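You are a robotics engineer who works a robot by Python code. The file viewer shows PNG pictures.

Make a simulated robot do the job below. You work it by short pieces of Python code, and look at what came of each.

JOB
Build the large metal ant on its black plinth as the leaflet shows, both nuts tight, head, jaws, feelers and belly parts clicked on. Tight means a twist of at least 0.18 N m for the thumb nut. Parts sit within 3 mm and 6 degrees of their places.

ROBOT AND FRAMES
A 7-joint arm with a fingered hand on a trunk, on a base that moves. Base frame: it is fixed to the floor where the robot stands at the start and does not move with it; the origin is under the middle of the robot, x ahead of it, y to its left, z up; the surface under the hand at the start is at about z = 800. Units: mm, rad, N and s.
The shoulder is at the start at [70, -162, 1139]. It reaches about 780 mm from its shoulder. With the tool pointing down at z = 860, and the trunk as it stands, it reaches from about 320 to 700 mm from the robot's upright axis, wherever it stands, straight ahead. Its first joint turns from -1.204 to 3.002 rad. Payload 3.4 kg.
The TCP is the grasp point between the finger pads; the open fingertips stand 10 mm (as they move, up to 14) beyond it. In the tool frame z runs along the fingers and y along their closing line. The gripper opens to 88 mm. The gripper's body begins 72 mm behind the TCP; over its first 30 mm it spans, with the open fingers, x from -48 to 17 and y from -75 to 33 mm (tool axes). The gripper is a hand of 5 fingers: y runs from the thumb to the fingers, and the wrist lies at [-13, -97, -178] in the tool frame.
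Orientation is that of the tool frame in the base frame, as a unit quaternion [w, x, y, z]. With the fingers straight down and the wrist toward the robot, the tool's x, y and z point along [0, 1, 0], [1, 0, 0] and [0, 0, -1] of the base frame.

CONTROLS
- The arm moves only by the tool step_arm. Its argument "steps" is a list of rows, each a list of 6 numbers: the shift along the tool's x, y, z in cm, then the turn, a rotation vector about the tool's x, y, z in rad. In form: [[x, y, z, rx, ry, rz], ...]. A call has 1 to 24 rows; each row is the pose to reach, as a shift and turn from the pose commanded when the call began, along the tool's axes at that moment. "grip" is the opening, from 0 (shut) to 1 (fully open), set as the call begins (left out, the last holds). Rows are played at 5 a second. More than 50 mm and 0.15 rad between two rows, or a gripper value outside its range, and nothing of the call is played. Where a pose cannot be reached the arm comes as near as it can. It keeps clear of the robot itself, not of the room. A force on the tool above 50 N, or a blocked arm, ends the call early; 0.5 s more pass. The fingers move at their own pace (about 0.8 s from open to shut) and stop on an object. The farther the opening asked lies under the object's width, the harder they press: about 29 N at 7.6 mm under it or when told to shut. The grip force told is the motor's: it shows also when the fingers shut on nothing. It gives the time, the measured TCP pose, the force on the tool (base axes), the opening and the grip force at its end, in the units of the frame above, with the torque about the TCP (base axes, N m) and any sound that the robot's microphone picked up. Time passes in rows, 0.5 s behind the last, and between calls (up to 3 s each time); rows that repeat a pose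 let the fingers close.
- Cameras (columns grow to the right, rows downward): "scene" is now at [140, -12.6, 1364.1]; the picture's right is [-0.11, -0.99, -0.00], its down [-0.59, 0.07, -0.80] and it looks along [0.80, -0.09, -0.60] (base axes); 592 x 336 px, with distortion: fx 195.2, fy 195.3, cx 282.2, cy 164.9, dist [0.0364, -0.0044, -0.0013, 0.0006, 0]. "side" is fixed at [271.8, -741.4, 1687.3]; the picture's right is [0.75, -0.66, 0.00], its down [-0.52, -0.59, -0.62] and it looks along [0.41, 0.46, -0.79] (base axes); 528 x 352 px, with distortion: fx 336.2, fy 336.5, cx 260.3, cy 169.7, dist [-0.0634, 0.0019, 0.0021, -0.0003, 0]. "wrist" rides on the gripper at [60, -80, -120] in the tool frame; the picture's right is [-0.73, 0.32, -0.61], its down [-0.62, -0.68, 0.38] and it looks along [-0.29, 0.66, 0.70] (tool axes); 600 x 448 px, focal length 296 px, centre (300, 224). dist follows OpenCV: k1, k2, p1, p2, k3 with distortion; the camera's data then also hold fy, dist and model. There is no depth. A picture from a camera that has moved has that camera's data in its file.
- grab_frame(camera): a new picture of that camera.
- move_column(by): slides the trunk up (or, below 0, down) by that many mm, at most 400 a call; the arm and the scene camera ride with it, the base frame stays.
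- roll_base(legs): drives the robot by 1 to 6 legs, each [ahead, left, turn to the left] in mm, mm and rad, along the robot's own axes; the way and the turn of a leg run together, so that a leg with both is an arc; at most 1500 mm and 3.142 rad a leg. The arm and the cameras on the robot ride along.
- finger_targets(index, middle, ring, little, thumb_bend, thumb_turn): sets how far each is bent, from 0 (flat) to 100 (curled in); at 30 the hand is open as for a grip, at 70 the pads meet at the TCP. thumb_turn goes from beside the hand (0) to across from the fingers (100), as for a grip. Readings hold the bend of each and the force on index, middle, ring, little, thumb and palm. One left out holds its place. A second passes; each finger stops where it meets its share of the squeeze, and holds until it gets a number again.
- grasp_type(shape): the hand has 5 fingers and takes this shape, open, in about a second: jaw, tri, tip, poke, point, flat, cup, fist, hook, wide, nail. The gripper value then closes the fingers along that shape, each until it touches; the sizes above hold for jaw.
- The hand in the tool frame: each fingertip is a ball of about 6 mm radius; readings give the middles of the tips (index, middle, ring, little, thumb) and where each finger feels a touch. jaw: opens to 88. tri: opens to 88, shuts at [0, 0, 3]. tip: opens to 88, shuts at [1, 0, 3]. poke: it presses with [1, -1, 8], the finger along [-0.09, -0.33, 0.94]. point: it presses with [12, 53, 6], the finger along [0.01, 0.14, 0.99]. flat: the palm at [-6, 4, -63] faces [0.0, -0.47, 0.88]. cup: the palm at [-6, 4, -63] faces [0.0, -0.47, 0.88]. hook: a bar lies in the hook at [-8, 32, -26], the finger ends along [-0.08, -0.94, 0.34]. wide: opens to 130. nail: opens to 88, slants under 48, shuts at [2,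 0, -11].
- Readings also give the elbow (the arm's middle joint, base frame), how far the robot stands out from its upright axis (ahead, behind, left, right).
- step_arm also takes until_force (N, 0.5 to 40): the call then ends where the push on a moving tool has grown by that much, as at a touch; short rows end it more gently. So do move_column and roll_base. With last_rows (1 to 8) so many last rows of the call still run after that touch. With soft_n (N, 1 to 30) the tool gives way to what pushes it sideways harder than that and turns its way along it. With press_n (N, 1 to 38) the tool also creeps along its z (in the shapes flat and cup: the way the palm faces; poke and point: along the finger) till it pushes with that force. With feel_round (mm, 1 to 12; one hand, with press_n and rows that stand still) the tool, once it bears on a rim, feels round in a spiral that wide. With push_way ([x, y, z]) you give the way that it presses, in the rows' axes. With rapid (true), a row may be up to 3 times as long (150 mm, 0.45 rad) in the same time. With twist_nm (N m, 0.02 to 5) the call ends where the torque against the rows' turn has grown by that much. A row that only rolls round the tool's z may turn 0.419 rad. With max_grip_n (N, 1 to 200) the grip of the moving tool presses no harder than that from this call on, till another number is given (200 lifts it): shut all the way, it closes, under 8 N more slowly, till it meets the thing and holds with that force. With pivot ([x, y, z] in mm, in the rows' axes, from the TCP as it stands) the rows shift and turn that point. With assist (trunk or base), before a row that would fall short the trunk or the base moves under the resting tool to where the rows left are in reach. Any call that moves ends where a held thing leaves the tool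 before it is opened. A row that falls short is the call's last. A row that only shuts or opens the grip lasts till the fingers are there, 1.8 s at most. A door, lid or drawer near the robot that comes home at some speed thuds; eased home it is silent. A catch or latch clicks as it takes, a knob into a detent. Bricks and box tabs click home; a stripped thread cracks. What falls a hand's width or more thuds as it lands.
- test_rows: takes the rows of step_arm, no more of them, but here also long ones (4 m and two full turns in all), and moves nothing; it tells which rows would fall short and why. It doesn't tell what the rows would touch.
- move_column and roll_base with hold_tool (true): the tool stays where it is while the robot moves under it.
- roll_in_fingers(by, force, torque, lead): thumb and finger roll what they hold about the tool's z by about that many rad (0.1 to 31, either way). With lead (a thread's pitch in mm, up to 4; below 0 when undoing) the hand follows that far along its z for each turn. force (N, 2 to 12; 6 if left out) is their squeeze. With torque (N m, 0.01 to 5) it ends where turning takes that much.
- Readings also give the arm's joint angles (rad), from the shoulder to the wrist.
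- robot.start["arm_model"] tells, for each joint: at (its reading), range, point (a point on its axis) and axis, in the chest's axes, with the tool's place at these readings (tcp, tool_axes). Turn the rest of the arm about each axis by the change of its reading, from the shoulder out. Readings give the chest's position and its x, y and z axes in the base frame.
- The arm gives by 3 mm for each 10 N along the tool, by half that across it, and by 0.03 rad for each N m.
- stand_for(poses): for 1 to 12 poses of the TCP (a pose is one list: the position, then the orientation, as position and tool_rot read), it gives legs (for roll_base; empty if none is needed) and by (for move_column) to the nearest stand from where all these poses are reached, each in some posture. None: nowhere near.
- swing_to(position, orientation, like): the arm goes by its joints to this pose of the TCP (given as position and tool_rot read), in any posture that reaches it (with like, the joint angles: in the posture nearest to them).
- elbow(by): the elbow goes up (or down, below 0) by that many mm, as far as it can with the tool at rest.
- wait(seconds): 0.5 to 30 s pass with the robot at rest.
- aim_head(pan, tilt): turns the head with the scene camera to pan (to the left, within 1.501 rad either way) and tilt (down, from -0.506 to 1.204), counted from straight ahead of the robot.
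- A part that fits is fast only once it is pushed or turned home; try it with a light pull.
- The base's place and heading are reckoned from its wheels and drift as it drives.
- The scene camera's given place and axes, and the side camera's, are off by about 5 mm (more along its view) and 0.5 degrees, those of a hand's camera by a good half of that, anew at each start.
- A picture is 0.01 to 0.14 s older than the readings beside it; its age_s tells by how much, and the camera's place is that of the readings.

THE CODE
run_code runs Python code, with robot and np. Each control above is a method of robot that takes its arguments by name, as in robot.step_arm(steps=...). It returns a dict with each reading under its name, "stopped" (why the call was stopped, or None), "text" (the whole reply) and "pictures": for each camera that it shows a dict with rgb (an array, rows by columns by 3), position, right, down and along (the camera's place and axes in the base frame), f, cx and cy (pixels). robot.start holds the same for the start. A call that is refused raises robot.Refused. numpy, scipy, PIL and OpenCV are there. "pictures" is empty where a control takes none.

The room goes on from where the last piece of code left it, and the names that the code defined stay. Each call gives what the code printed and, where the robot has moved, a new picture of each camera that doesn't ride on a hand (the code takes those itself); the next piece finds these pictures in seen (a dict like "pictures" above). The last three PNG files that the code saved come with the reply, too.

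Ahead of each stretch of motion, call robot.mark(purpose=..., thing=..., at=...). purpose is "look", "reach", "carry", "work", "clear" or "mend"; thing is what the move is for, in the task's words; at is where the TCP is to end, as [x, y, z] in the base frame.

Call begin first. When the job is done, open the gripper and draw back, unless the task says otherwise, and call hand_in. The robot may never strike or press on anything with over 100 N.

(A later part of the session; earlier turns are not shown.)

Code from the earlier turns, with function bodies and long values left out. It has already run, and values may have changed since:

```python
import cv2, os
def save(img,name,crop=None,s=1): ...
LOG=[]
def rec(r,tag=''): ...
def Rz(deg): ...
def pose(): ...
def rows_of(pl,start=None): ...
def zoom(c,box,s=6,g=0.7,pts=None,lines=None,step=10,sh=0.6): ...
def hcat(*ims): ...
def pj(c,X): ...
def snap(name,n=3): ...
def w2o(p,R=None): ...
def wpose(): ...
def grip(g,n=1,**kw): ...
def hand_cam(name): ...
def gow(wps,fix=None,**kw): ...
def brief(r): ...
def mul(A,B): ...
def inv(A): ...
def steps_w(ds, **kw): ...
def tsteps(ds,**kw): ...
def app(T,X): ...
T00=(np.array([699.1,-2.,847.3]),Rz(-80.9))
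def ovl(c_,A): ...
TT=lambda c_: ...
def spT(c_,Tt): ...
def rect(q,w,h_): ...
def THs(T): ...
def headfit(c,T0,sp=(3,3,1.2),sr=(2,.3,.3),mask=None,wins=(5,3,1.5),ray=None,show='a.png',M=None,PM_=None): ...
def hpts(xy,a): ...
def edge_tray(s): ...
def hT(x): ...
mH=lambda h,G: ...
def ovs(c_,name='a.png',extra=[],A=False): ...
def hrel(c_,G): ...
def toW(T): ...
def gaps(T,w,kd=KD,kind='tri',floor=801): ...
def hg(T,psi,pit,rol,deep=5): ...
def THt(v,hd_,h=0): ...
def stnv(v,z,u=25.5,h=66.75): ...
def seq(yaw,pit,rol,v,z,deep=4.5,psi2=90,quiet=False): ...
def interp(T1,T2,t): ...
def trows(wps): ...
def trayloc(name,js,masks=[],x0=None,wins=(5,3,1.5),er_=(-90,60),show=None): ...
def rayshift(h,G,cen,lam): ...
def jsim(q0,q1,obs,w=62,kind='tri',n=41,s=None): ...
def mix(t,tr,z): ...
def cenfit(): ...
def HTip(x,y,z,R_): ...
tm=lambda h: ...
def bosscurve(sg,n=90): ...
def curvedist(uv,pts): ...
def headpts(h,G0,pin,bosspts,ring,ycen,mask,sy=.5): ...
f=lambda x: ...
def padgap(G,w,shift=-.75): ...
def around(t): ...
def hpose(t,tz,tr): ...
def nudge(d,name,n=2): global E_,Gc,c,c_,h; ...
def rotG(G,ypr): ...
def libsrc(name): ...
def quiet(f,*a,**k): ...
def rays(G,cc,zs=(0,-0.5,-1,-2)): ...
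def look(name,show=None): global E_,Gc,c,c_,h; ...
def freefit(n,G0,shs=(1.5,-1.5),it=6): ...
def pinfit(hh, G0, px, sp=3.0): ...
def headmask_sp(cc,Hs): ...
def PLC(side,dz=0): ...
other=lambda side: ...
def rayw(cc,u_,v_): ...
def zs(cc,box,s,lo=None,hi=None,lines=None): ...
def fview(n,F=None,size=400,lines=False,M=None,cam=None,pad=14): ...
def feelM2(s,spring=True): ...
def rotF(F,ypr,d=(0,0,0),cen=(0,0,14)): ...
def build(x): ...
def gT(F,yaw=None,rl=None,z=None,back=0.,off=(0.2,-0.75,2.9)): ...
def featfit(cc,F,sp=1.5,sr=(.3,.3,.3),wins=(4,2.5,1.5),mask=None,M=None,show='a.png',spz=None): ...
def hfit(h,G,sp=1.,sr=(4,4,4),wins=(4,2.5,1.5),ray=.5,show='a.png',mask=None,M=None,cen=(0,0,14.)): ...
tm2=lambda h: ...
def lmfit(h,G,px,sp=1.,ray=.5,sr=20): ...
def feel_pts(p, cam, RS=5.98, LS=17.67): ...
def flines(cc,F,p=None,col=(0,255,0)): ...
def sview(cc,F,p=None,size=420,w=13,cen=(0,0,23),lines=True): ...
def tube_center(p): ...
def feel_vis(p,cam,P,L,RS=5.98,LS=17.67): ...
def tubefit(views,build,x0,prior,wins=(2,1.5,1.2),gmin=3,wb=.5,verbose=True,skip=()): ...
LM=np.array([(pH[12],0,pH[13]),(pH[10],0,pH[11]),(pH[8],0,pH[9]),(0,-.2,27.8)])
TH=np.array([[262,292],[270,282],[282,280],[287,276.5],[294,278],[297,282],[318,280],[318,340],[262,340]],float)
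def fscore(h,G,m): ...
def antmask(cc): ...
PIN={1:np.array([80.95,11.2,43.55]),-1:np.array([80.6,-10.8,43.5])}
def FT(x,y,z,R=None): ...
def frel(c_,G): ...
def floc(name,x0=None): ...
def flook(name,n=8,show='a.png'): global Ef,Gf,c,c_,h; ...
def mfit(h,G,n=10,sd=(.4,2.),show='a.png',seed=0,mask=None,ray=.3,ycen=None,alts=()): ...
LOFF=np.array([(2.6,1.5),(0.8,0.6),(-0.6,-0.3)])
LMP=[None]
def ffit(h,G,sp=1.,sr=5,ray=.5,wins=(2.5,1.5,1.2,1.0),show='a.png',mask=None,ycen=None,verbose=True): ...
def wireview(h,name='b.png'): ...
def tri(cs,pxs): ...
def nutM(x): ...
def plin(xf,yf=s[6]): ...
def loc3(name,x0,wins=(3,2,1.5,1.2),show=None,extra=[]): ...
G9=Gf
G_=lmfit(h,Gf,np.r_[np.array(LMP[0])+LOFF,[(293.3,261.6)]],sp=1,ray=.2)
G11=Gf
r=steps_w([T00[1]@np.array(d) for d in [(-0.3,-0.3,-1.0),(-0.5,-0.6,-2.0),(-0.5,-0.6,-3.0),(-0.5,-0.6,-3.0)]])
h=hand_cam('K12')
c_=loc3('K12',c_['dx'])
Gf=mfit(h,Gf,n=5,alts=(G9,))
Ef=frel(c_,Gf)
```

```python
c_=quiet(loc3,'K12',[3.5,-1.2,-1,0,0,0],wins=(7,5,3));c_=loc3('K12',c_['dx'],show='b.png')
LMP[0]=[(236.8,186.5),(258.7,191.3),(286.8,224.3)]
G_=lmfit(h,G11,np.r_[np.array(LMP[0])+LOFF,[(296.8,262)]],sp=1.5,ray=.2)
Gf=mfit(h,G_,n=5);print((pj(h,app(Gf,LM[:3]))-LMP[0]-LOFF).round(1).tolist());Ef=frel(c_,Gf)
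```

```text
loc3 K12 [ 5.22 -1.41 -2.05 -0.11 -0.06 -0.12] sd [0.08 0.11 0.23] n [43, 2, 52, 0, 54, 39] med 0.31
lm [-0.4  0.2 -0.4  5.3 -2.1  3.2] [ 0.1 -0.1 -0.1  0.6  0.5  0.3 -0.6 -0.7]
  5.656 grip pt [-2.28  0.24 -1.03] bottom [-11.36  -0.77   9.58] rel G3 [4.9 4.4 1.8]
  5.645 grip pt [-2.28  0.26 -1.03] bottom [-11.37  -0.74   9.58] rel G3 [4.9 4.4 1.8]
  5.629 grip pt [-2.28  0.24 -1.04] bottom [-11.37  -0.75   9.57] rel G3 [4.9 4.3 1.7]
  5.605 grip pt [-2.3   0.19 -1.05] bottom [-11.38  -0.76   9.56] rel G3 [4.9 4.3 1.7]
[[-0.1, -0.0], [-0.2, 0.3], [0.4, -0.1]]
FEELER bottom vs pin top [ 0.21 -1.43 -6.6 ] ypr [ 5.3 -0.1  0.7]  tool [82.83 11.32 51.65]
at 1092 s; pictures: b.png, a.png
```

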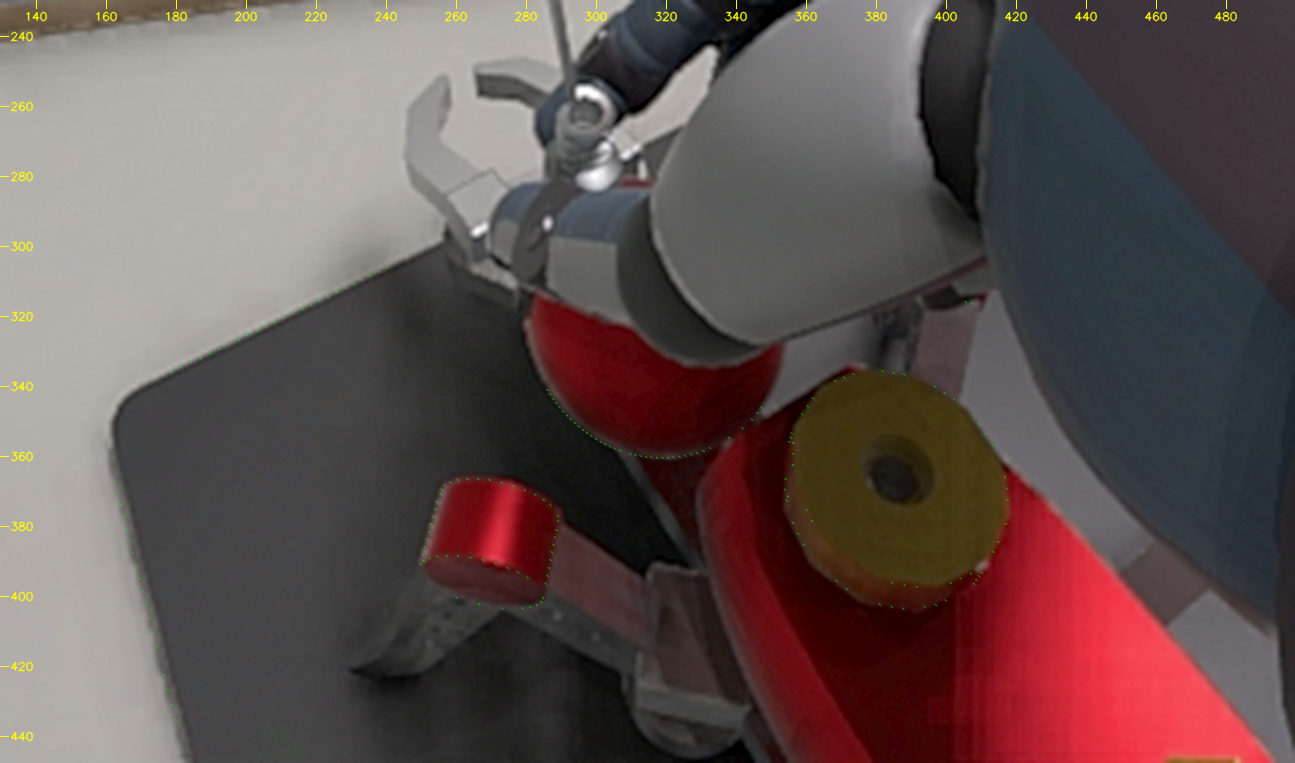

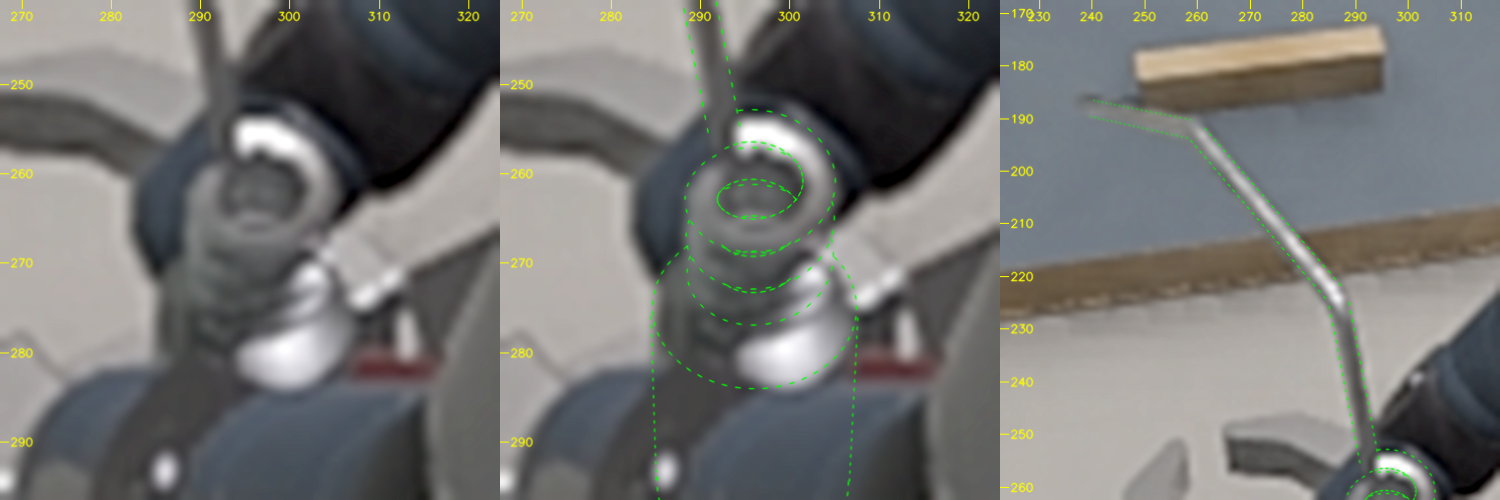

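```python
G12=Gf
for e in LOG:
    d=e[-1]
    if d.get('shape')=='tip' and d['gripper_width']<14 and d['finger_force']>1.5 and 860<d['time_s']<1010: print(d['time_s'],d['gripper_width'],d['finger_force'],d['finger forces'],d['force'],d['bend'][0],d['bend'][4],d.get('touch')[0] if d.get('touch') else None,d.get('touch')[4] if d.get('touch') else None,'snap' if 'snap' in d['text'] else '')
```

```text
870.5 5.9 4.7 [12.1, 0.1, 0.1, 0.2, 11.1, 0.0] [3.0, 1.5, 3.9] 67.0 66.0 [1.6, 5.4, 4.1] [-0.8, -7.5, 5.8] 
876.6 5.4 11.0 [11.4, 0.1, 0.0, 0.0, 10.1, 0.0] [2.2, -0.3, 0.2] 65.0 68.0 [0.8, 6.3, 3.9] [-0.1, -4.3, 3.8] 
878.6 5.1 10.8 [11.1, 0.0, 0.1, 0.0, 11.1, 0.0] [-0.3, -0.6, 0.0] 65.0 68.0 [1.3, 7.3, 4.2] [0.0, -4.8, 2.7] 
881.9 5.1 11.1 [10.9, 0.0, 0.0, 0.0, 11.0, 0.1] [0.3, 0.3, -0.5] 65.0 68.0 [1.6, 7.1, 3.6] [0.5, -5.1, 2.6] 
883.4 5.1 11.3 [10.9, 0.0, 0.0, 0.1, 10.9, 0.0] [0.3, 0.1, 0.4] 65.0 68.0 [0.8, 7.0, 4.2] [0.6, -4.7, 3.3] 
885.7 4.1 10.9 [9.8, 0.0, 0.0, 0.0, 9.3, 0.0] [0.8, 0.6, 0.6] 69.0 69.0 [0.7, 6.0, 3.1] [-0.6, -4.7, 2.5] 
887.4 5.1 10.8 [8.5, 0.0, 0.1, 0.0, 9.1, 0.0] [-2.0, 1.1, 4.3] 70.0 68.0 [0.9, 5.8, 2.7] [-0.4, -5.8, 2.6] snap
888.8 4.7 10.6 [8.3, 0.0, 0.1, 0.0, 9.2, 0.0] [-1.2, 0.1, -4.7] 70.0 68.0 [1.2, 5.9, 2.5] [0.0, -6.1, 2.4] 
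901.8 6.3 10.9 [10.1, 0.1, 0.0, 0.1, 11.0, 0.0] [-1.7, 0.0, 0.8] 66.0 69.0 [1.0, 7.2, 2.7] [0.8, -4.1, 3.3] 
903.8 5.6 11.4 [10.6, 0.0, 0.0, 0.1, 10.7, 0.0] [0.3, -0.7, -0.1] 65.0 69.0 [0.8, 6.9, 2.9] [0.8, -4.7, 2.6] 
905.1 0.2 6.5 [0.0, 0.0, 0.1, 0.0, 0.0, 0.1] [0.1, -0.4, 0.5] 67.0 70.0 None None 
913.4 3.9 5.3 [6.1, 0.0, 0.1, 0.0, 6.1, 0.0] [-1.4, -0.6, 0.0] 65.0 68.0 [1.2, 6.8, 4.3] [0.1, -6.0, 3.6] 
916.9 3.9 5.6 [5.9, 0.0, 0.0, 0.2, 5.8, 0.0] [0.1, -0.2, 1.3] 65.0 68.0 [1.2, 6.7, 4.4] [0.4, -5.9, 2.1] 
918.6 3.9 5.1 [6.0, 0.1, 0.0, 0.0, 7.7, 0.1] [0.2, 0.5, 1.0] 65.0 68.0 [0.1, 6.2, 4.3] [0.3, -7.4, 3.9] 
926.0 5.3 3.0 [3.1, 0.1, 0.0, 0.1, 3.4, 0.1] [0.2, 0.7, 0.3] 66.0 66.0 [1.1, 3.9, 3.8] [-0.3, -8.0, 2.5] 
927.2 5.2 2.5 [3.2, 0.1, 0.0, 0.0, 3.3, 0.1] [0.0, 0.5, -0.4] 66.0 66.0 [1.1, 4.0, 3.6] [0.0, -8.1, 2.1] 
931.4 5.2 3.4 [3.1, 0.1, 0.0, 0.0, 3.1, 0.0] [0.6, 0.2, 0.0] 66.0 66.0 [1.2, 3.5, 4.1] [0.4, -7.9, 3.0] 
933.1 5.2 2.9 [3.9, 0.1, 0.0, 0.0, 3.0, 0.0] [0.8, 0.3, 1.7] 66.0 66.0 [1.4, 5.4, 4.8] [0.9, -7.5, 3.4] 
942.9 5.1 6.5 [6.9, 0.1, 0.0, 0.0, 6.9, 0.0] [-0.1, -0.2, -0.1] 65.0 68.0 [-0.4, 6.1, 4.2] [-0.2, -6.6, 3.8] 
946.0 5.1 6.3 [6.9, 0.0, 0.0, 0.1, 6.9, 0.0] [0.1, -0.5, 0.4] 65.0 68.0 [0.1, 5.4, 4.0] [0.1, -6.1, 3.9] 
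949.4 5.1 6.3 [6.9, 0.0, 0.0, 0.0, 6.9, 0.0] [-0.5, -1.3, 0.2] 65.0 68.0 [-0.3, 6.4, 3.5] [0.2, -5.8, 3.0] 
951.2 4.9 5.4 [4.9, 0.0, 0.1, 0.1, 5.0, 0.0] [0.2, 0.2, 2.4] 69.0 68.0 [1.2, 5.8, 3.3] [1.0, -6.2, 2.3] 
952.3 3.9 6.4 [4.8, 0.0, 0.1, 0.0, 4.9, 0.1] [0.9, -0.5, 1.7] 67.0 68.0 [0.7, 7.1, 3.4] [0.8, -5.2, 2.2] 
953.4 4.1 5.6 [5.0, 0.0, 0.0, 0.0, 5.0, 0.0] [0.2, -0.5, -0.6] 68.0 68.0 [0.8, 6.7, 2.9] [0.1, -5.3, 1.8] 
954.6 4.0 5.8 [4.7, 0.0, 0.1, 0.0, 4.7, 0.0] [0.9, -0.1, 0.4] 69.0 68.0 [0.9, 6.0, 3.4] [0.5, -5.6, 2.3] 
956.3 3.9 6.1 [4.6, 0.0, 0.0, 0.0, 4.9, 0.1] [-0.2, -0.5, 2.1] 69.0 68.0 [0.9, 6.0, 3.4] [0.9, -6.4, 1.6] 
957.4 3.9 5.9 [4.8, 0.0, 0.0, 0.0, 4.9, 0.1] [0.3, 0.1, 1.9] 69.0 68.0 [1.3, 6.2, 3.1] [0.7, -5.4, 1.5] 
958.5 4.3 6.0 [5.1, 0.0, 0.0, 0.0, 5.0, 0.0] [-0.6, 0.1, 0.6] 69.0 68.0 [0.3, 6.0, 3.1] [0.7, -6.5, 2.1] 
960.8 4.6 6.2 [4.3, 0.1, 0.1, 0.0, 4.5, 0.0] [0.3, 0.5, 0.6] 68.0 68.0 [1.2, 6.6, 1.9] [1.4, -5.9, 1.6] 
962.3 4.5 5.8 [4.1, 0.0, 0.1, 0.0, 4.5, 0.0] [0.3, -3.0, 0.3] 70.0 68.0 [0.5, 4.6, 3.2] [1.1, -3.8, 0.7] 
968.4 0.0 9.1 [0.1, 0.0, 0.0, 0.0, 0.1, 0.0] [0.5, 0.6, 3.6] 69.0 70.0 None None snap
972.9 7.6 9.5 [7.9, 0.0, 0.0, 0.0, 8.2, 0.0] [-0.2, -0.3, -5.3] 66.0 67.0 [0.2, 6.0, 2.7] [0.2, -6.3, 2.4]
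at 1092 s; pictures: none, as the robot has not moved
```

```python
T0s=TT(c_);pv=Ef[0].copy();Rt=Rz(-5.0)
W=(pv+Rt@(T0s[0]-pv)+[0,0,-1.8],Rt@T0s[1]);Ww=spT(c_,W)
r=gow([Ww],v=2,w=0.035,fix=0,hold=1)
c=snap('K13',10);h=hand_cam('K13');wireview(h)
def loc4(name,x0=(3.9,-1.2,-1.2,0,0,0),show=None):
    cc=quiet(loc3,name,x0,wins=(7,5,3));return loc3(name,cc['dx'],show=show)
c_=loc4('K13');Ef=frel(c_,Gf);print(r['bend'])
```

```text
t 1093.7 F [0.1, -2.3, 1.5] T [-0.04, 0.0, -0.02] w 8.6 ff 2.5 [3.8, 0.0, 0.0, 0.1, 2.4, 0.0] q [-0.939, 2.241, -0.59, 1.283, -1.08, 1.098, 0.148]
   > touch: [[-1.4, 5.7, 2.1], -, -, -, [-1.3, -4.9, 2.6]]
   world [724.12 -79.52 898.7 ] [-136.06    3.41   40.82] err [ 0.23 -2.75 -0.5 ] psi -4 clear 63
loc3 K13 [ 2.   -1.03 -0.23  0.02 -0.04 -0.06] sd [0.07 0.11 0.24] n [39, 0, 62, 0, 43, 43] med 0.29
FEELER bottom vs pin top [-0.29 -1.2  -7.08] ypr [0.7 0.1 0.8]  tool [82.5  11.41 51.17]
[67.0, 97.0, 99.0, 100.0, 67.0, 100.0]
at 1094 s; pictures: scene, side, b.png
```

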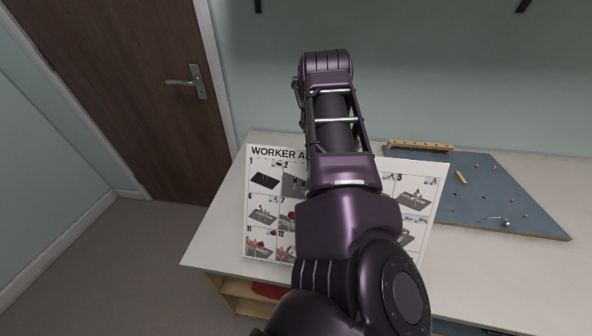

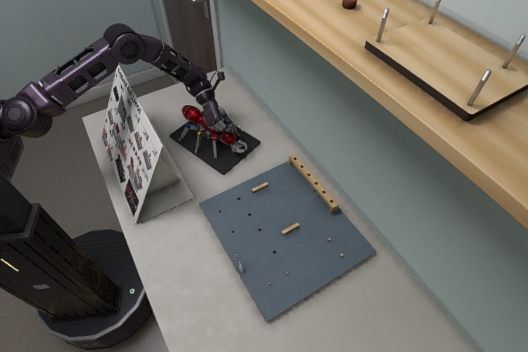

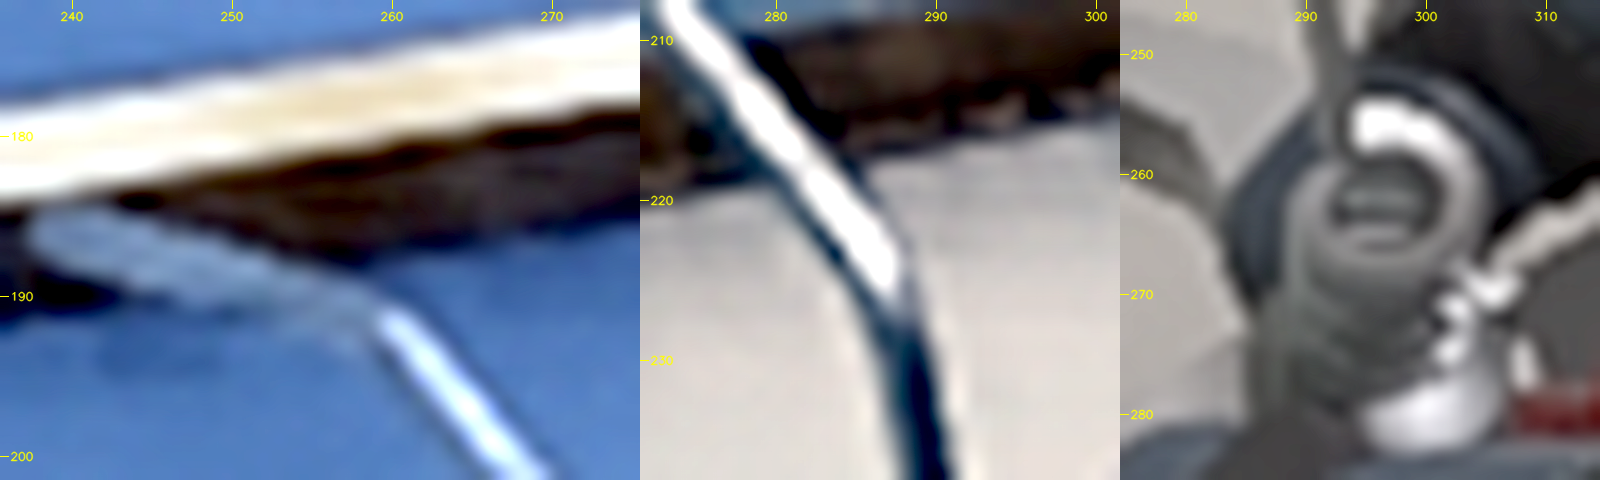

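```python
r=grip(0.2,3)
c=snap('K14',10);h=hand_cam('K14');wireview(h);c_=loc4('K14');Ef=frel(c_,Gf);print(r['bend'])
save(zoom(h,(225,170,345,320),6,step=10),'a.png')
```

```text
t 1095.2 F [0.2, 0.1, -0.5] T [-0.01, -0.01, 0.01] w 16.8 ff 0.1 [0.0, 0.0, 0.1, 0.0, 0.0, 0.0] q [-0.939, 2.241, -0.588, 1.283, -1.08, 1.098, 0.15]
   > mean force: [0.06, -0.34, 0.12]
   tips [[-0.1, 14.9, 4.5], [-7.2, -2.9, -40.8], [-21.2, -5.7, -47.1], [-30.8, -7.0, -51.6], [0.4, -15.1, 1.7]]
loc3 K14 [ 4.01 -2.36 -0.21 -0.   -0.01 -0.04] sd [0.07 0.11 0.25] n [40, 0, 61, 0, 42, 42] med 0.31
FEELER bottom vs pin top [-1.06 -0.76 -6.96] ypr [0.8 0.1 0.7]  tool [81.73 11.87 51.29]
[61.0, 94.0, 95.0, 96.0, 62.0, 100.0]
at 1095 s; pictures: scene, side, b.png, a.png
```

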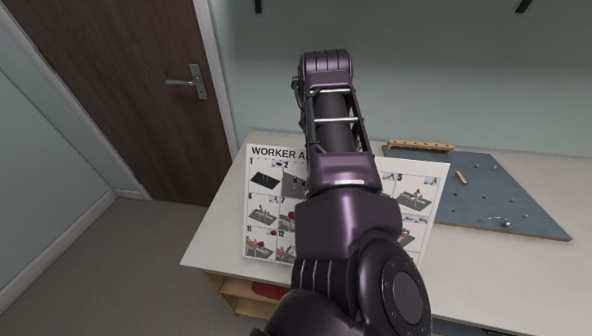

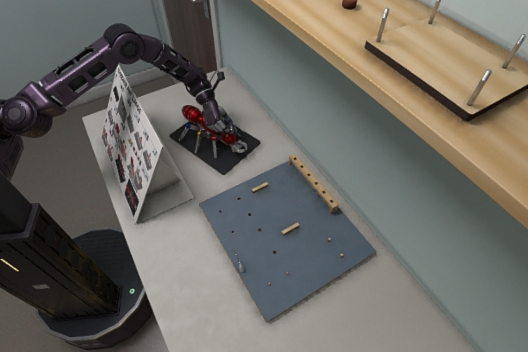

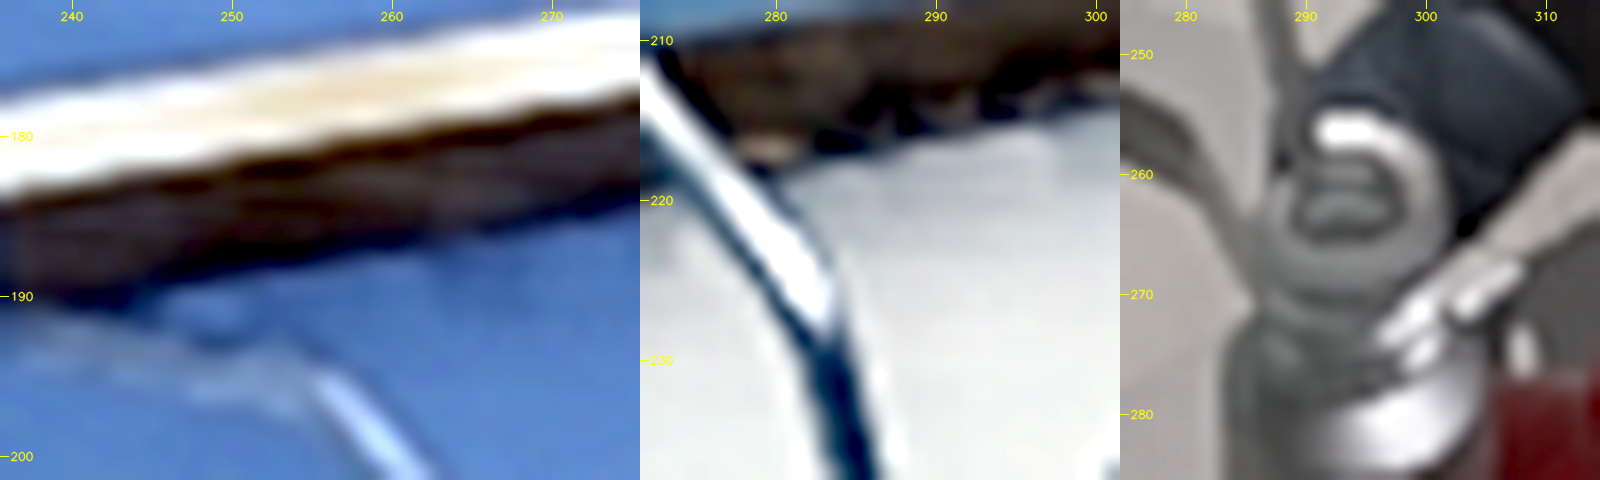

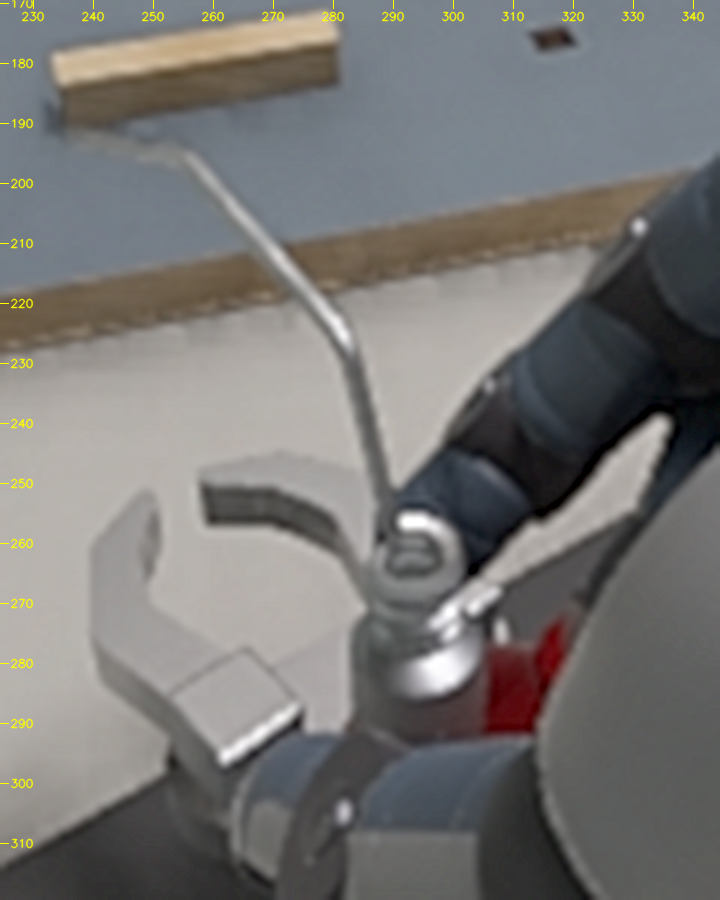

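```python
LMP[0]=[(233.0,190.8),(254.3,195.0),(282.0,226.0)]
G0=mul(inv(TT(c_)),FT(0,-0.7,-8.6))
G_=lmfit(h,G0,np.r_[np.array(LMP[0])+LOFF,[(293.7,262.6)]],sp=1.5,ray=.3)
TH2=TH+[-2,11]
Gf=mfit(h,G_,n=5,mask=[TH2]+tm2(h)[:1]);print((pj(h,app(Gf,LM[:3]))-LMP[0]-LOFF).round(1).tolist());Ef=frel(c_,Gf)
print('axis pts in tool',app(Gf,[(0,0,10),(0,0,14)]).round(2))
```

```text
lm [ 0.1 -0.2  0.1  1.5  1.8 -0.7] [ 0.4  0.  -0.7  0.1  0.7  0.2 -0.3 -0.3]
  5.654 grip pt [-2.58  0.54  1.17] bottom [-12.05  -0.44  11.43] rel G3 [5.9 6.1 0.6]
  5.653 grip pt [-2.55  0.44  1.08] bottom [-12.02  -0.56  11.34] rel G3 [5.8 6.1 0.7]
  5.652 grip pt [-2.56  0.41  1.07] bottom [-12.02  -0.59  11.34] rel G3 [5.8 6.1 0.7]
  5.652 grip pt [-2.56  0.43  1.08] bottom [-12.03  -0.57  11.34] rel G3 [5.8 6.1 0.7]
[[0.2, 0.1], [-0.4, -0.0], [0.5, -0.1]]
FEELER bottom vs pin top [-0.25 -0.72 -8.79] ypr [ 1.7  1.9 -0.6]  tool [81.73 11.87 51.29]
axis pts in tool [[-5.28  0.26  4.1 ]
 [-2.58  0.54  1.17]]
at 1095 s; pictures: a.png
```

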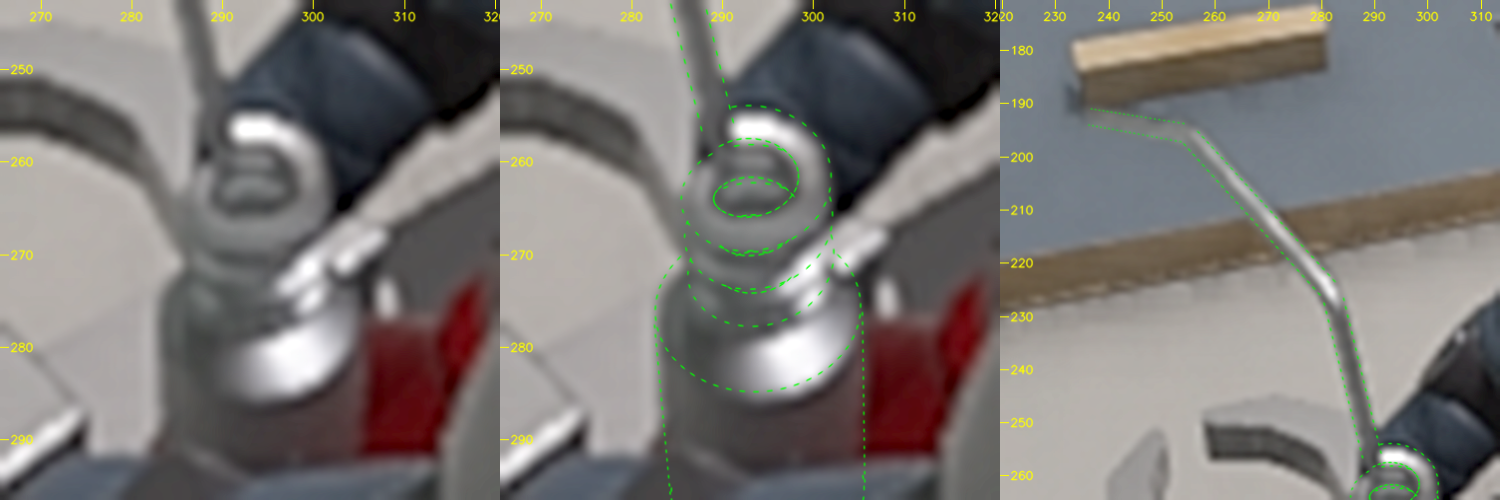

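```python
Ef14=Ef
robot.mark(purpose="work",thing="feeler",at=[float(v) for v in wpose()[0]-[0,0,2]])
r=tsteps([(-2.4,0.9,-1.0)]*2)
c=snap('K15',10);h=hand_cam('K15');c_=loc4('K15');G_=mul(inv(TT(c_)),Ef14);print('axis in tool',app(G_,(0,0,13.5)).round(2))
```

```text
t 1095.7 F [-0.3, -0.4, -0.2] T [-0.01, 0.01, -0.03] w 16.8 ff 0.1 [0.0, 0.0, 0.0, 0.1, 0.0, 0.1] q [-0.937, 2.244, -0.59, 1.295, -1.082, 1.093, 0.159]
   moved [-2.48 -0.86 -0.9 ] world [722.96 -77.35 897.9 ] [-136.1     3.39   40.86] clear 62
loc3 K15 [ 2.85 -1.99 -1.42 -0.04 -0.12 -0.14] sd [0.08 0.11 0.23] n [36, 0, 55, 0, 38, 41] med 0.32
axis in tool [-0.09 -0.78  1.08]
at 1096 s; pictures: scene, side
```

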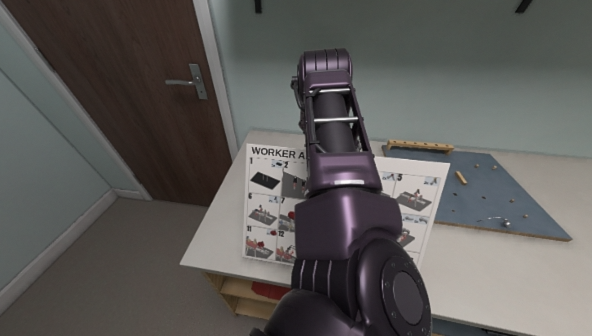

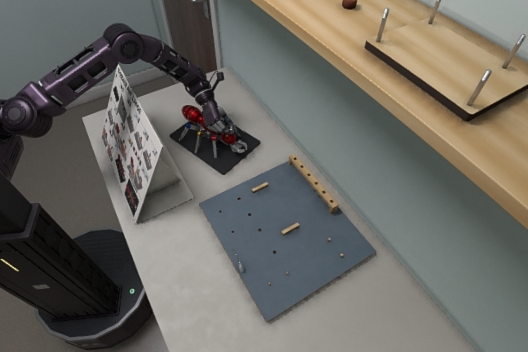

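```python
r=tsteps([(0,0,-1.5)]*6,grip=0.0,max_grip_n=10);print(r['fingertips'])
c=snap('K16',10);h=hand_cam('K16');wireview(h);c_=loc4('K16');G_=mul(inv(TT(c_)),Ef14);print('axis in tool',app(G_,(0,0,13.5)).round(2),(pj(h,app(G_,LM[:3]))-LOFF).round(1).tolist())
```

```text
t 1097.4 F [-0.5, -0.7, 0.0] T [0.0, -0.01, 0.02] w 7.3 ff 4.3 [5.0, 0.0, 0.1, 0.0, 4.5, 0.1] q [-0.93, 2.248, -0.595, 1.302, -1.082, 1.093, 0.161]
   > mean force: [-0.58, -0.11, 0.02]
   > touch: [[0.6, 5.3, 2.9], -, -, -, [0.4, -5.5, 3.0]]
   moved [-1.1  -0.13  2.1 ] world [721.86 -77.47 900.  ] [-135.97    3.49   40.74] clear 63
[[0.8, 9.3, 2.9], [-7.6, -1.7, -46.9], [-20.8, -5.0, -52.8], [-30.9, -6.2, -58.6], [-0.2, -11.4, 2.7]]
loc3 K16 [ 2.41 -1.61 -2.17 -0.04 -0.15 -0.14] sd [0.09 0.11 0.25] n [36, 0, 60, 0, 42, 42] med 0.32
axis in tool [-0.34 -1.18  2.62] [[227.4, 190.7], [247.5, 194.7], [275.9, 225.8]]
at 1097 s; pictures: scene, side, b.png
```

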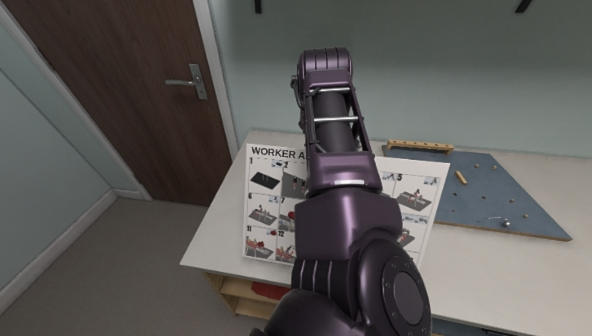

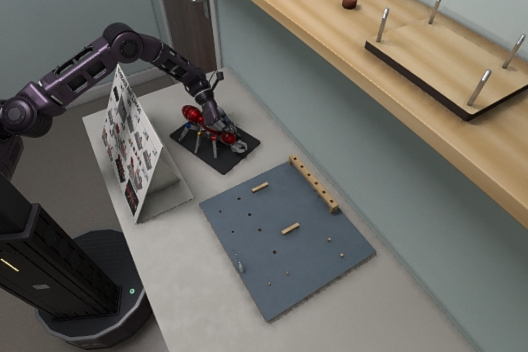

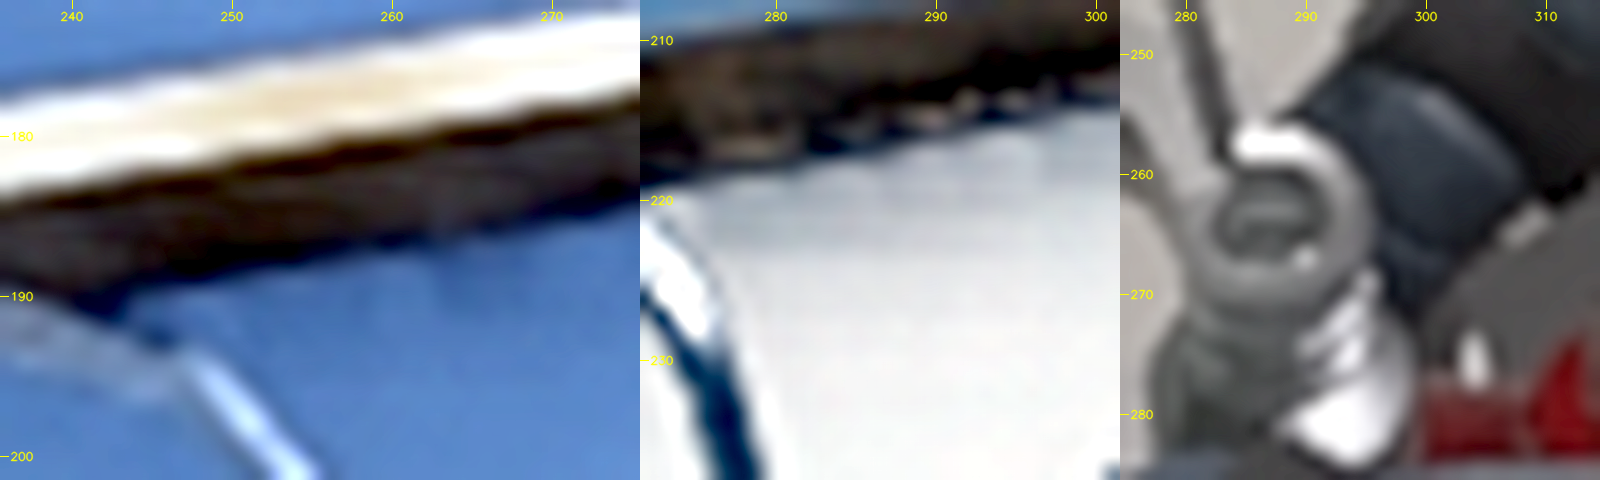

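```python
r=steps_w([[0,0,-k] for k in (1,2,3,4,5,6,6)],until_force=7)
c=snap('K17',10);h=hand_cam('K17');c_=loc4('K17');G_=mul(inv(TT(c_)),Ef14);print('axis in tool',app(G_,(0,0,13.5)).round(2),(pj(h,app(G_,LM[:3]))-LOFF).round(1).tolist(),TT(c_)[0])
def wireview(h,G,name='b.png'):
    u_=pj(h,app(G,LM));a=np.round((u_[0]+u_[1])/2).astype(int);b_=np.round(u_[2]).astype(int);d=np.round(u_[3]).astype(int)
    save(np.hstack([cv2.resize(np.array(zs(h,(a[0]-21,a[1]-15,a[0]+19,a[1]+15),16)),(640,480)),cv2.resize(np.array(zs(h,(b_[0]-15,b_[1]-15,b_[0]+15,b_[1]+15),16)),(480,480)),cv2.resize(np.array(zoom(h,(d[0]-20,d[1]-16,d[0]+20,d[1]+24),12)),(480,480))]),name)
wireview(h,G_)
```

```text
t 1099.3 F [0.6, -0.9, 3.3] T [-0.03, -0.02, 0.0] w 6.1 ff 10.0 [10.0, 0.0, 0.0, 0.0, 9.6, 0.1] q [-0.948, 2.244, -0.585, 1.299, -1.086, 1.089, 0.168]
   > touch: [[1.5, 6.1, 2.6], -, -, -, [1.5, -5.7, 2.7]]
   > heard: snap
   moved [-0.44  1.59 -4.1 ] world [721.42 -75.88 895.9 ] [-135.97    3.49   40.74] clear 61
loc3 K17 [ 3.62 -1.92 -1.27 -0.01 -0.14 -0.13] sd [0.09 0.13 0.26] n [33, 0, 56, 0, 36, 37] med 0.29
axis in tool [ 2.23 -1.14  0.61] [[225.4, 186.1], [245.5, 189.5], [274.1, 220.6]] [80.1   8.44 47.33]
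at 1099 s; pictures: scene, side, b.png
```

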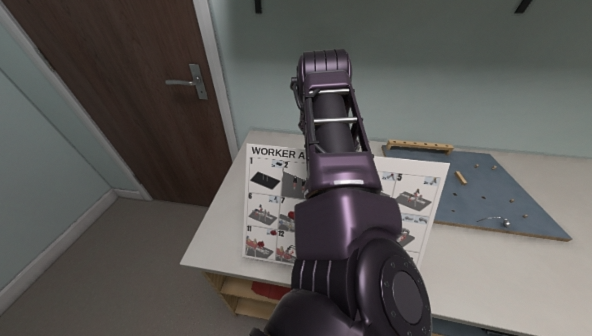

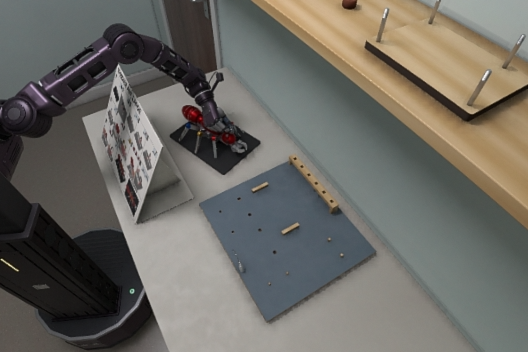

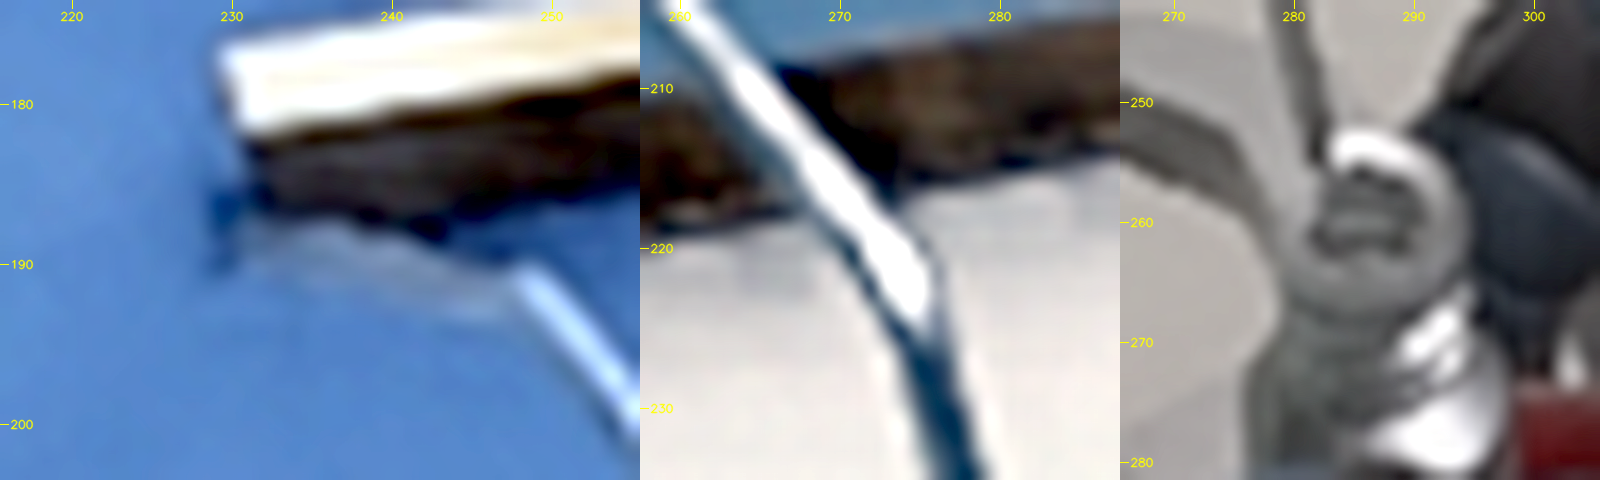

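```python
r=steps_w([[0,0,k] for k in (1.5,3,4.5,5.5,6,6,6)],until_force=6.5)
c=snap('K18',10);h=hand_cam('K18');c_=loc4('K18');G_=mul(inv(TT(c_)),FT(-.25,-.72,-10,Ef14[1]));print('axis in tool',app(G_,(0,0,13.5)).round(2),(pj(h,app(G_,LM[:3]))-LOFF).round(1).tolist(),TT(c_)[0]);wireview(h,G_)
```

```text
t 1101.7 F [0.4, -0.8, 0.3] T [0.0, 0.01, -0.02] w 6.3 ff 10.5 [10.7, 0.0, 0.0, 0.1, 9.8, 0.1] q [-0.92, 2.255, -0.602, 1.312, -1.086, 1.093, 0.164]
   > mean force: [-0.56, -0.84, 0.02]
   > touch: [[-0.2, 6.7, 3.0], -, -, -, [1.3, -6.1, 3.9]]
   > heard: pop
   moved [-0.51  0.39  5.7 ] world [720.91 -75.5  901.6 ] [-135.91    3.3    40.89] clear 64
loc3 K18 [ 3.22 -1.68 -0.4   0.01 -0.08 -0.08] sd [0.08 0.11 0.27] n [41, 0, 62, 0, 47, 36] med 0.26
axis in tool [-2.26 -1.27  7.04] [[226.6, 196.3], [245.9, 201.1], [273.5, 232.0]] [79.25  8.23 53.9 ]
at 1102 s; pictures: scene, side, b.png
```

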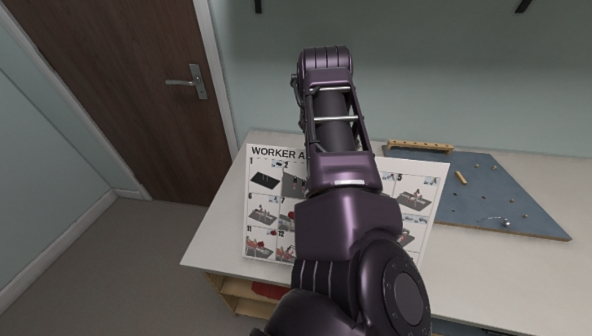

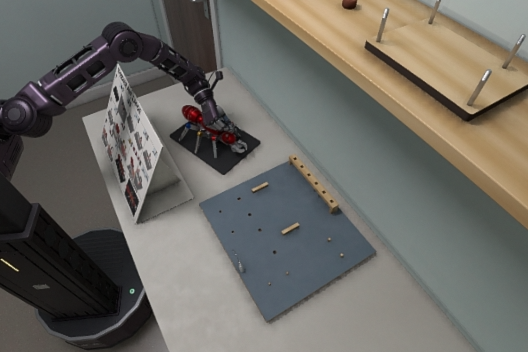

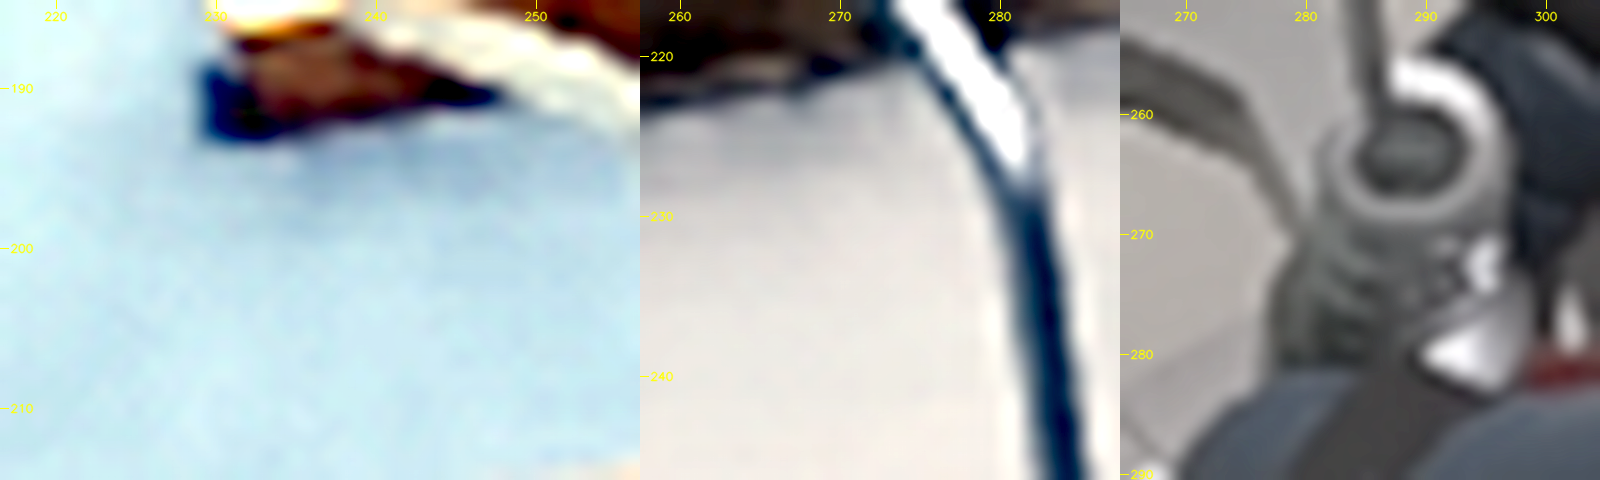

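```python
save(hcat(zs(h,(228,172,268,202),16),zs(h,(265,210,295,240),16)),'b.png')
```

```text
at 1102 s; pictures: b.png
```

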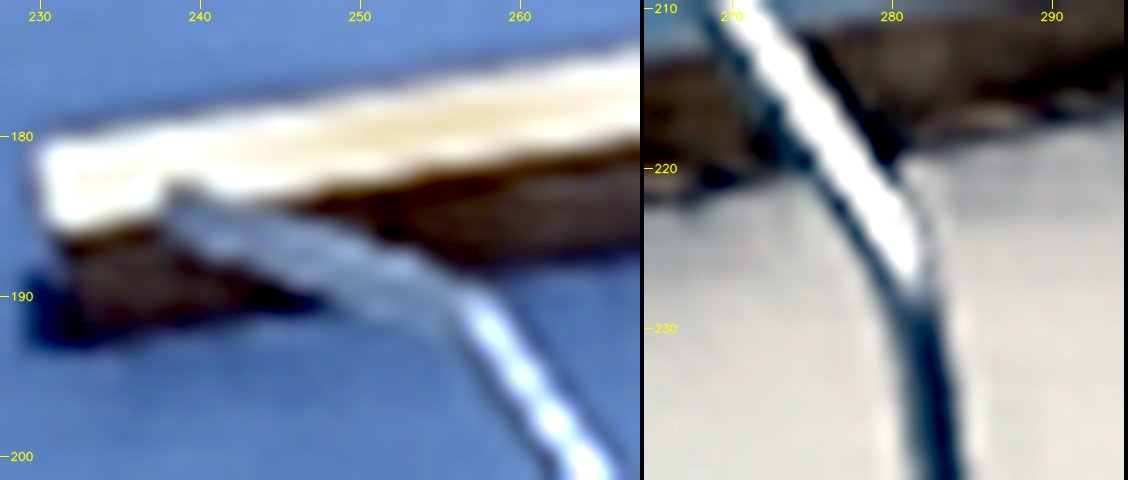

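```python
LMP[0]=[(237.3,184.0),(256.3,190.3),(280.7,225.5)]
G0=mul(inv(TT(c_)),FT(-.25,-0.7,-5))
G_=lmfit(h,G0,np.r_[np.array(LMP[0])+LOFF,[(288.8,263.3)]],sp=1.5,ray=.5)
Gf=mfit(h,G_,n=5);print((pj(h,app(Gf,LM[:3]))-LMP[0]-LOFF).round(1).tolist());Ef=frel(c_,Gf)
print('axis pts',app(Ef,[(0,0,5),(0,0,12)])-PIN[1]);print(r['text'])
```

```text
lm [-0.8 -0.2 -0.4 -3.8 -1.2  1.7] [ 0.  -0.3 -0.   0.8  0.3  0.1 -0.4 -0.7]
  6.113 grip pt [ 0.2  -1.3   2.16] bottom [-8.55 -2.21 13.04] rel G3 [0.4 2.9 2.3]
  6.107 grip pt [ 0.19 -1.31  2.14] bottom [-8.57 -2.21 13.02] rel G3 [0.4 2.9 2.2]
  6.106 grip pt [ 0.2  -1.27  2.15] bottom [-8.56 -2.18 13.03] rel G3 [0.4 2.9 2.2]
  6.092 grip pt [ 0.22 -1.44  2.07] bottom [-8.53 -2.34 12.96] rel G3 [0.4 2.9 2.3]
[[-0.1, -0.3], [0.0, 0.5], [0.4, 0.2]]
FEELER bottom vs pin top [-0.73 -0.7  -5.2 ] ypr [-3.7 -1.4  1.7]  tool [79.25  8.23 53.9 ]
axis pts [[-0.87 -0.83 -0.21]
 [-1.06 -1.02  6.79]]
time_s: 1101.7
position: [714.0, -92.1, 901.6]
tool_rot: [0.165, 0.862, -0.367, 0.309]
force: [0.4, -0.8, 0.3]
mean force: [-0.56, -0.84, 0.02]
ft_torque: [0.0, 0.01, -0.02]
gripper_width: 6.3
finger_force: 10.5
shape: tip
bend: [66.0, 100.0, 100.0, 100.0, 67.0, 100.0]
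finger forces: [10.7, 0.0, 0.0, 0.1, 9.8, 0.1]
fingertips: [[0.9, 8.8, 3.9], [-6.5, -1.2, -49.0], [-20.7, -3.4, -55.7], [-31.3, -3.9, -58.2], [1.4, -10.5, 2.2]]
touch: [[-0.2, 6.7, 3.0], -, -, -, [1.3, -6.1, 3.9]]
joint angles: [-0.92, 2.255, -0.602, 1.312, -1.086, 1.093, 0.164]
elbow: [524.7, 99.0, 1214.7]
joints allow a turn about the tool's z of: [4.363, -1.92]
trunk travel left (down, up): [-610.0, 330.0]
robot x, y, heading: [55.5, 152.8, 0.948]
stands out: [363.0, 261.0, 261.0, 692.0]
chest position: [57.9, 152.4, 1121.8]
chest axes: [[0.5852, 0.8109, 0.0], [-0.8109, 0.5852, 0.0025], [0.002, -0.0014, 1.0]]
head pan, tilt: [-1.0, 0.749]
heard: pop
at 1102 s; pictures: a.png
```

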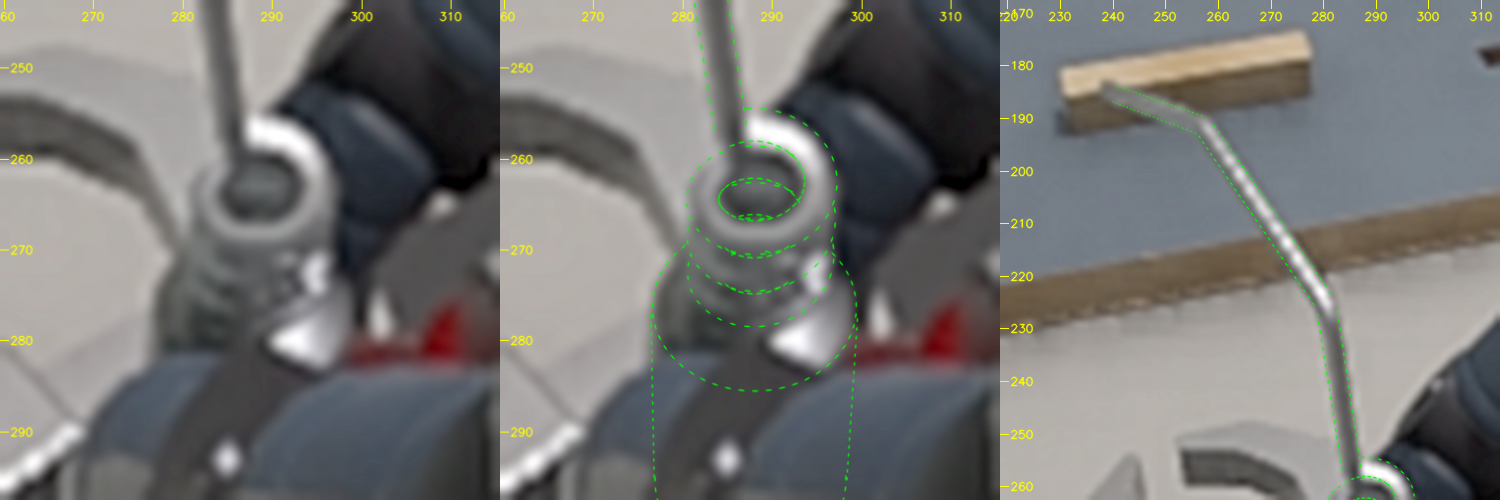

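```python
robot.mark(purpose="mend",thing="feeler",at=[float(v) for v in wpose()[0]-[0,0,6]])
T0s=TT(c_);pv=Ef[0].copy()
pl=[]
for k,(z,a) in enumerate([(1.2,.8),(2.4,1.6),(3.6,2.0),(4.8,2.0),(6,2.0),(7,2.0),(8,2.0),(9,2.0)]):
    f=a/2;pl.append(spT(c_,(pv+Rz(a)@(T0s[0]-pv)+[0.1*f,0.3*f,-z],Rz(a)@T0s[1])))
pl+=[pl[-1]]
r=rec(robot.step_arm(steps=rows_of([w2o(*w) for w in pl],pose()),until_force=6.5));brief(r)
c=snap('K19',10);h=hand_cam('K19');c_=loc4('K19');G_=mul(inv(TT(c_)),FT(-.25,-.72,-10));print('axis in tool',app(G_,(0,0,13.5)).round(2),(pj(h,app(G_,LM[:3]))-LOFF).round(1).tolist(),TT(c_)[0]);wireview(h,G_)
```

```text
t 1104.0 F [-0.1, -1.0, 3.5] T [0.03, 0.0, -0.03] w 6.9 ff 10.2 [10.8, 0.0, 0.0, 0.0, 10.2, 0.0] q [-0.913, 2.239, -0.588, 1.332, -1.141, 1.084, 0.188]
   > touch: [[0.4, 6.3, 3.1], -, -, -, [1.3, -6.5, 2.8]]
   > heard: snap
   > stopped in row 9: the force on the tool changed by as much as was asked; the commanded pose now lies on the row's line, as far along as the tool got
loc3 K19 [ 3.38 -1.54 -1.07  0.04 -0.07 -0.06] sd [0.07 0.1  0.23] n [42, 0, 63, 0, 42, 38] med 0.24
axis in tool [ 0.71 -1.4   1.81] [[232.0, 185.3], [251.1, 190.9], [277.4, 224.2]] [80.11  8.38 48.03]
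at 1104 s; pictures: scene, side, b.png
```

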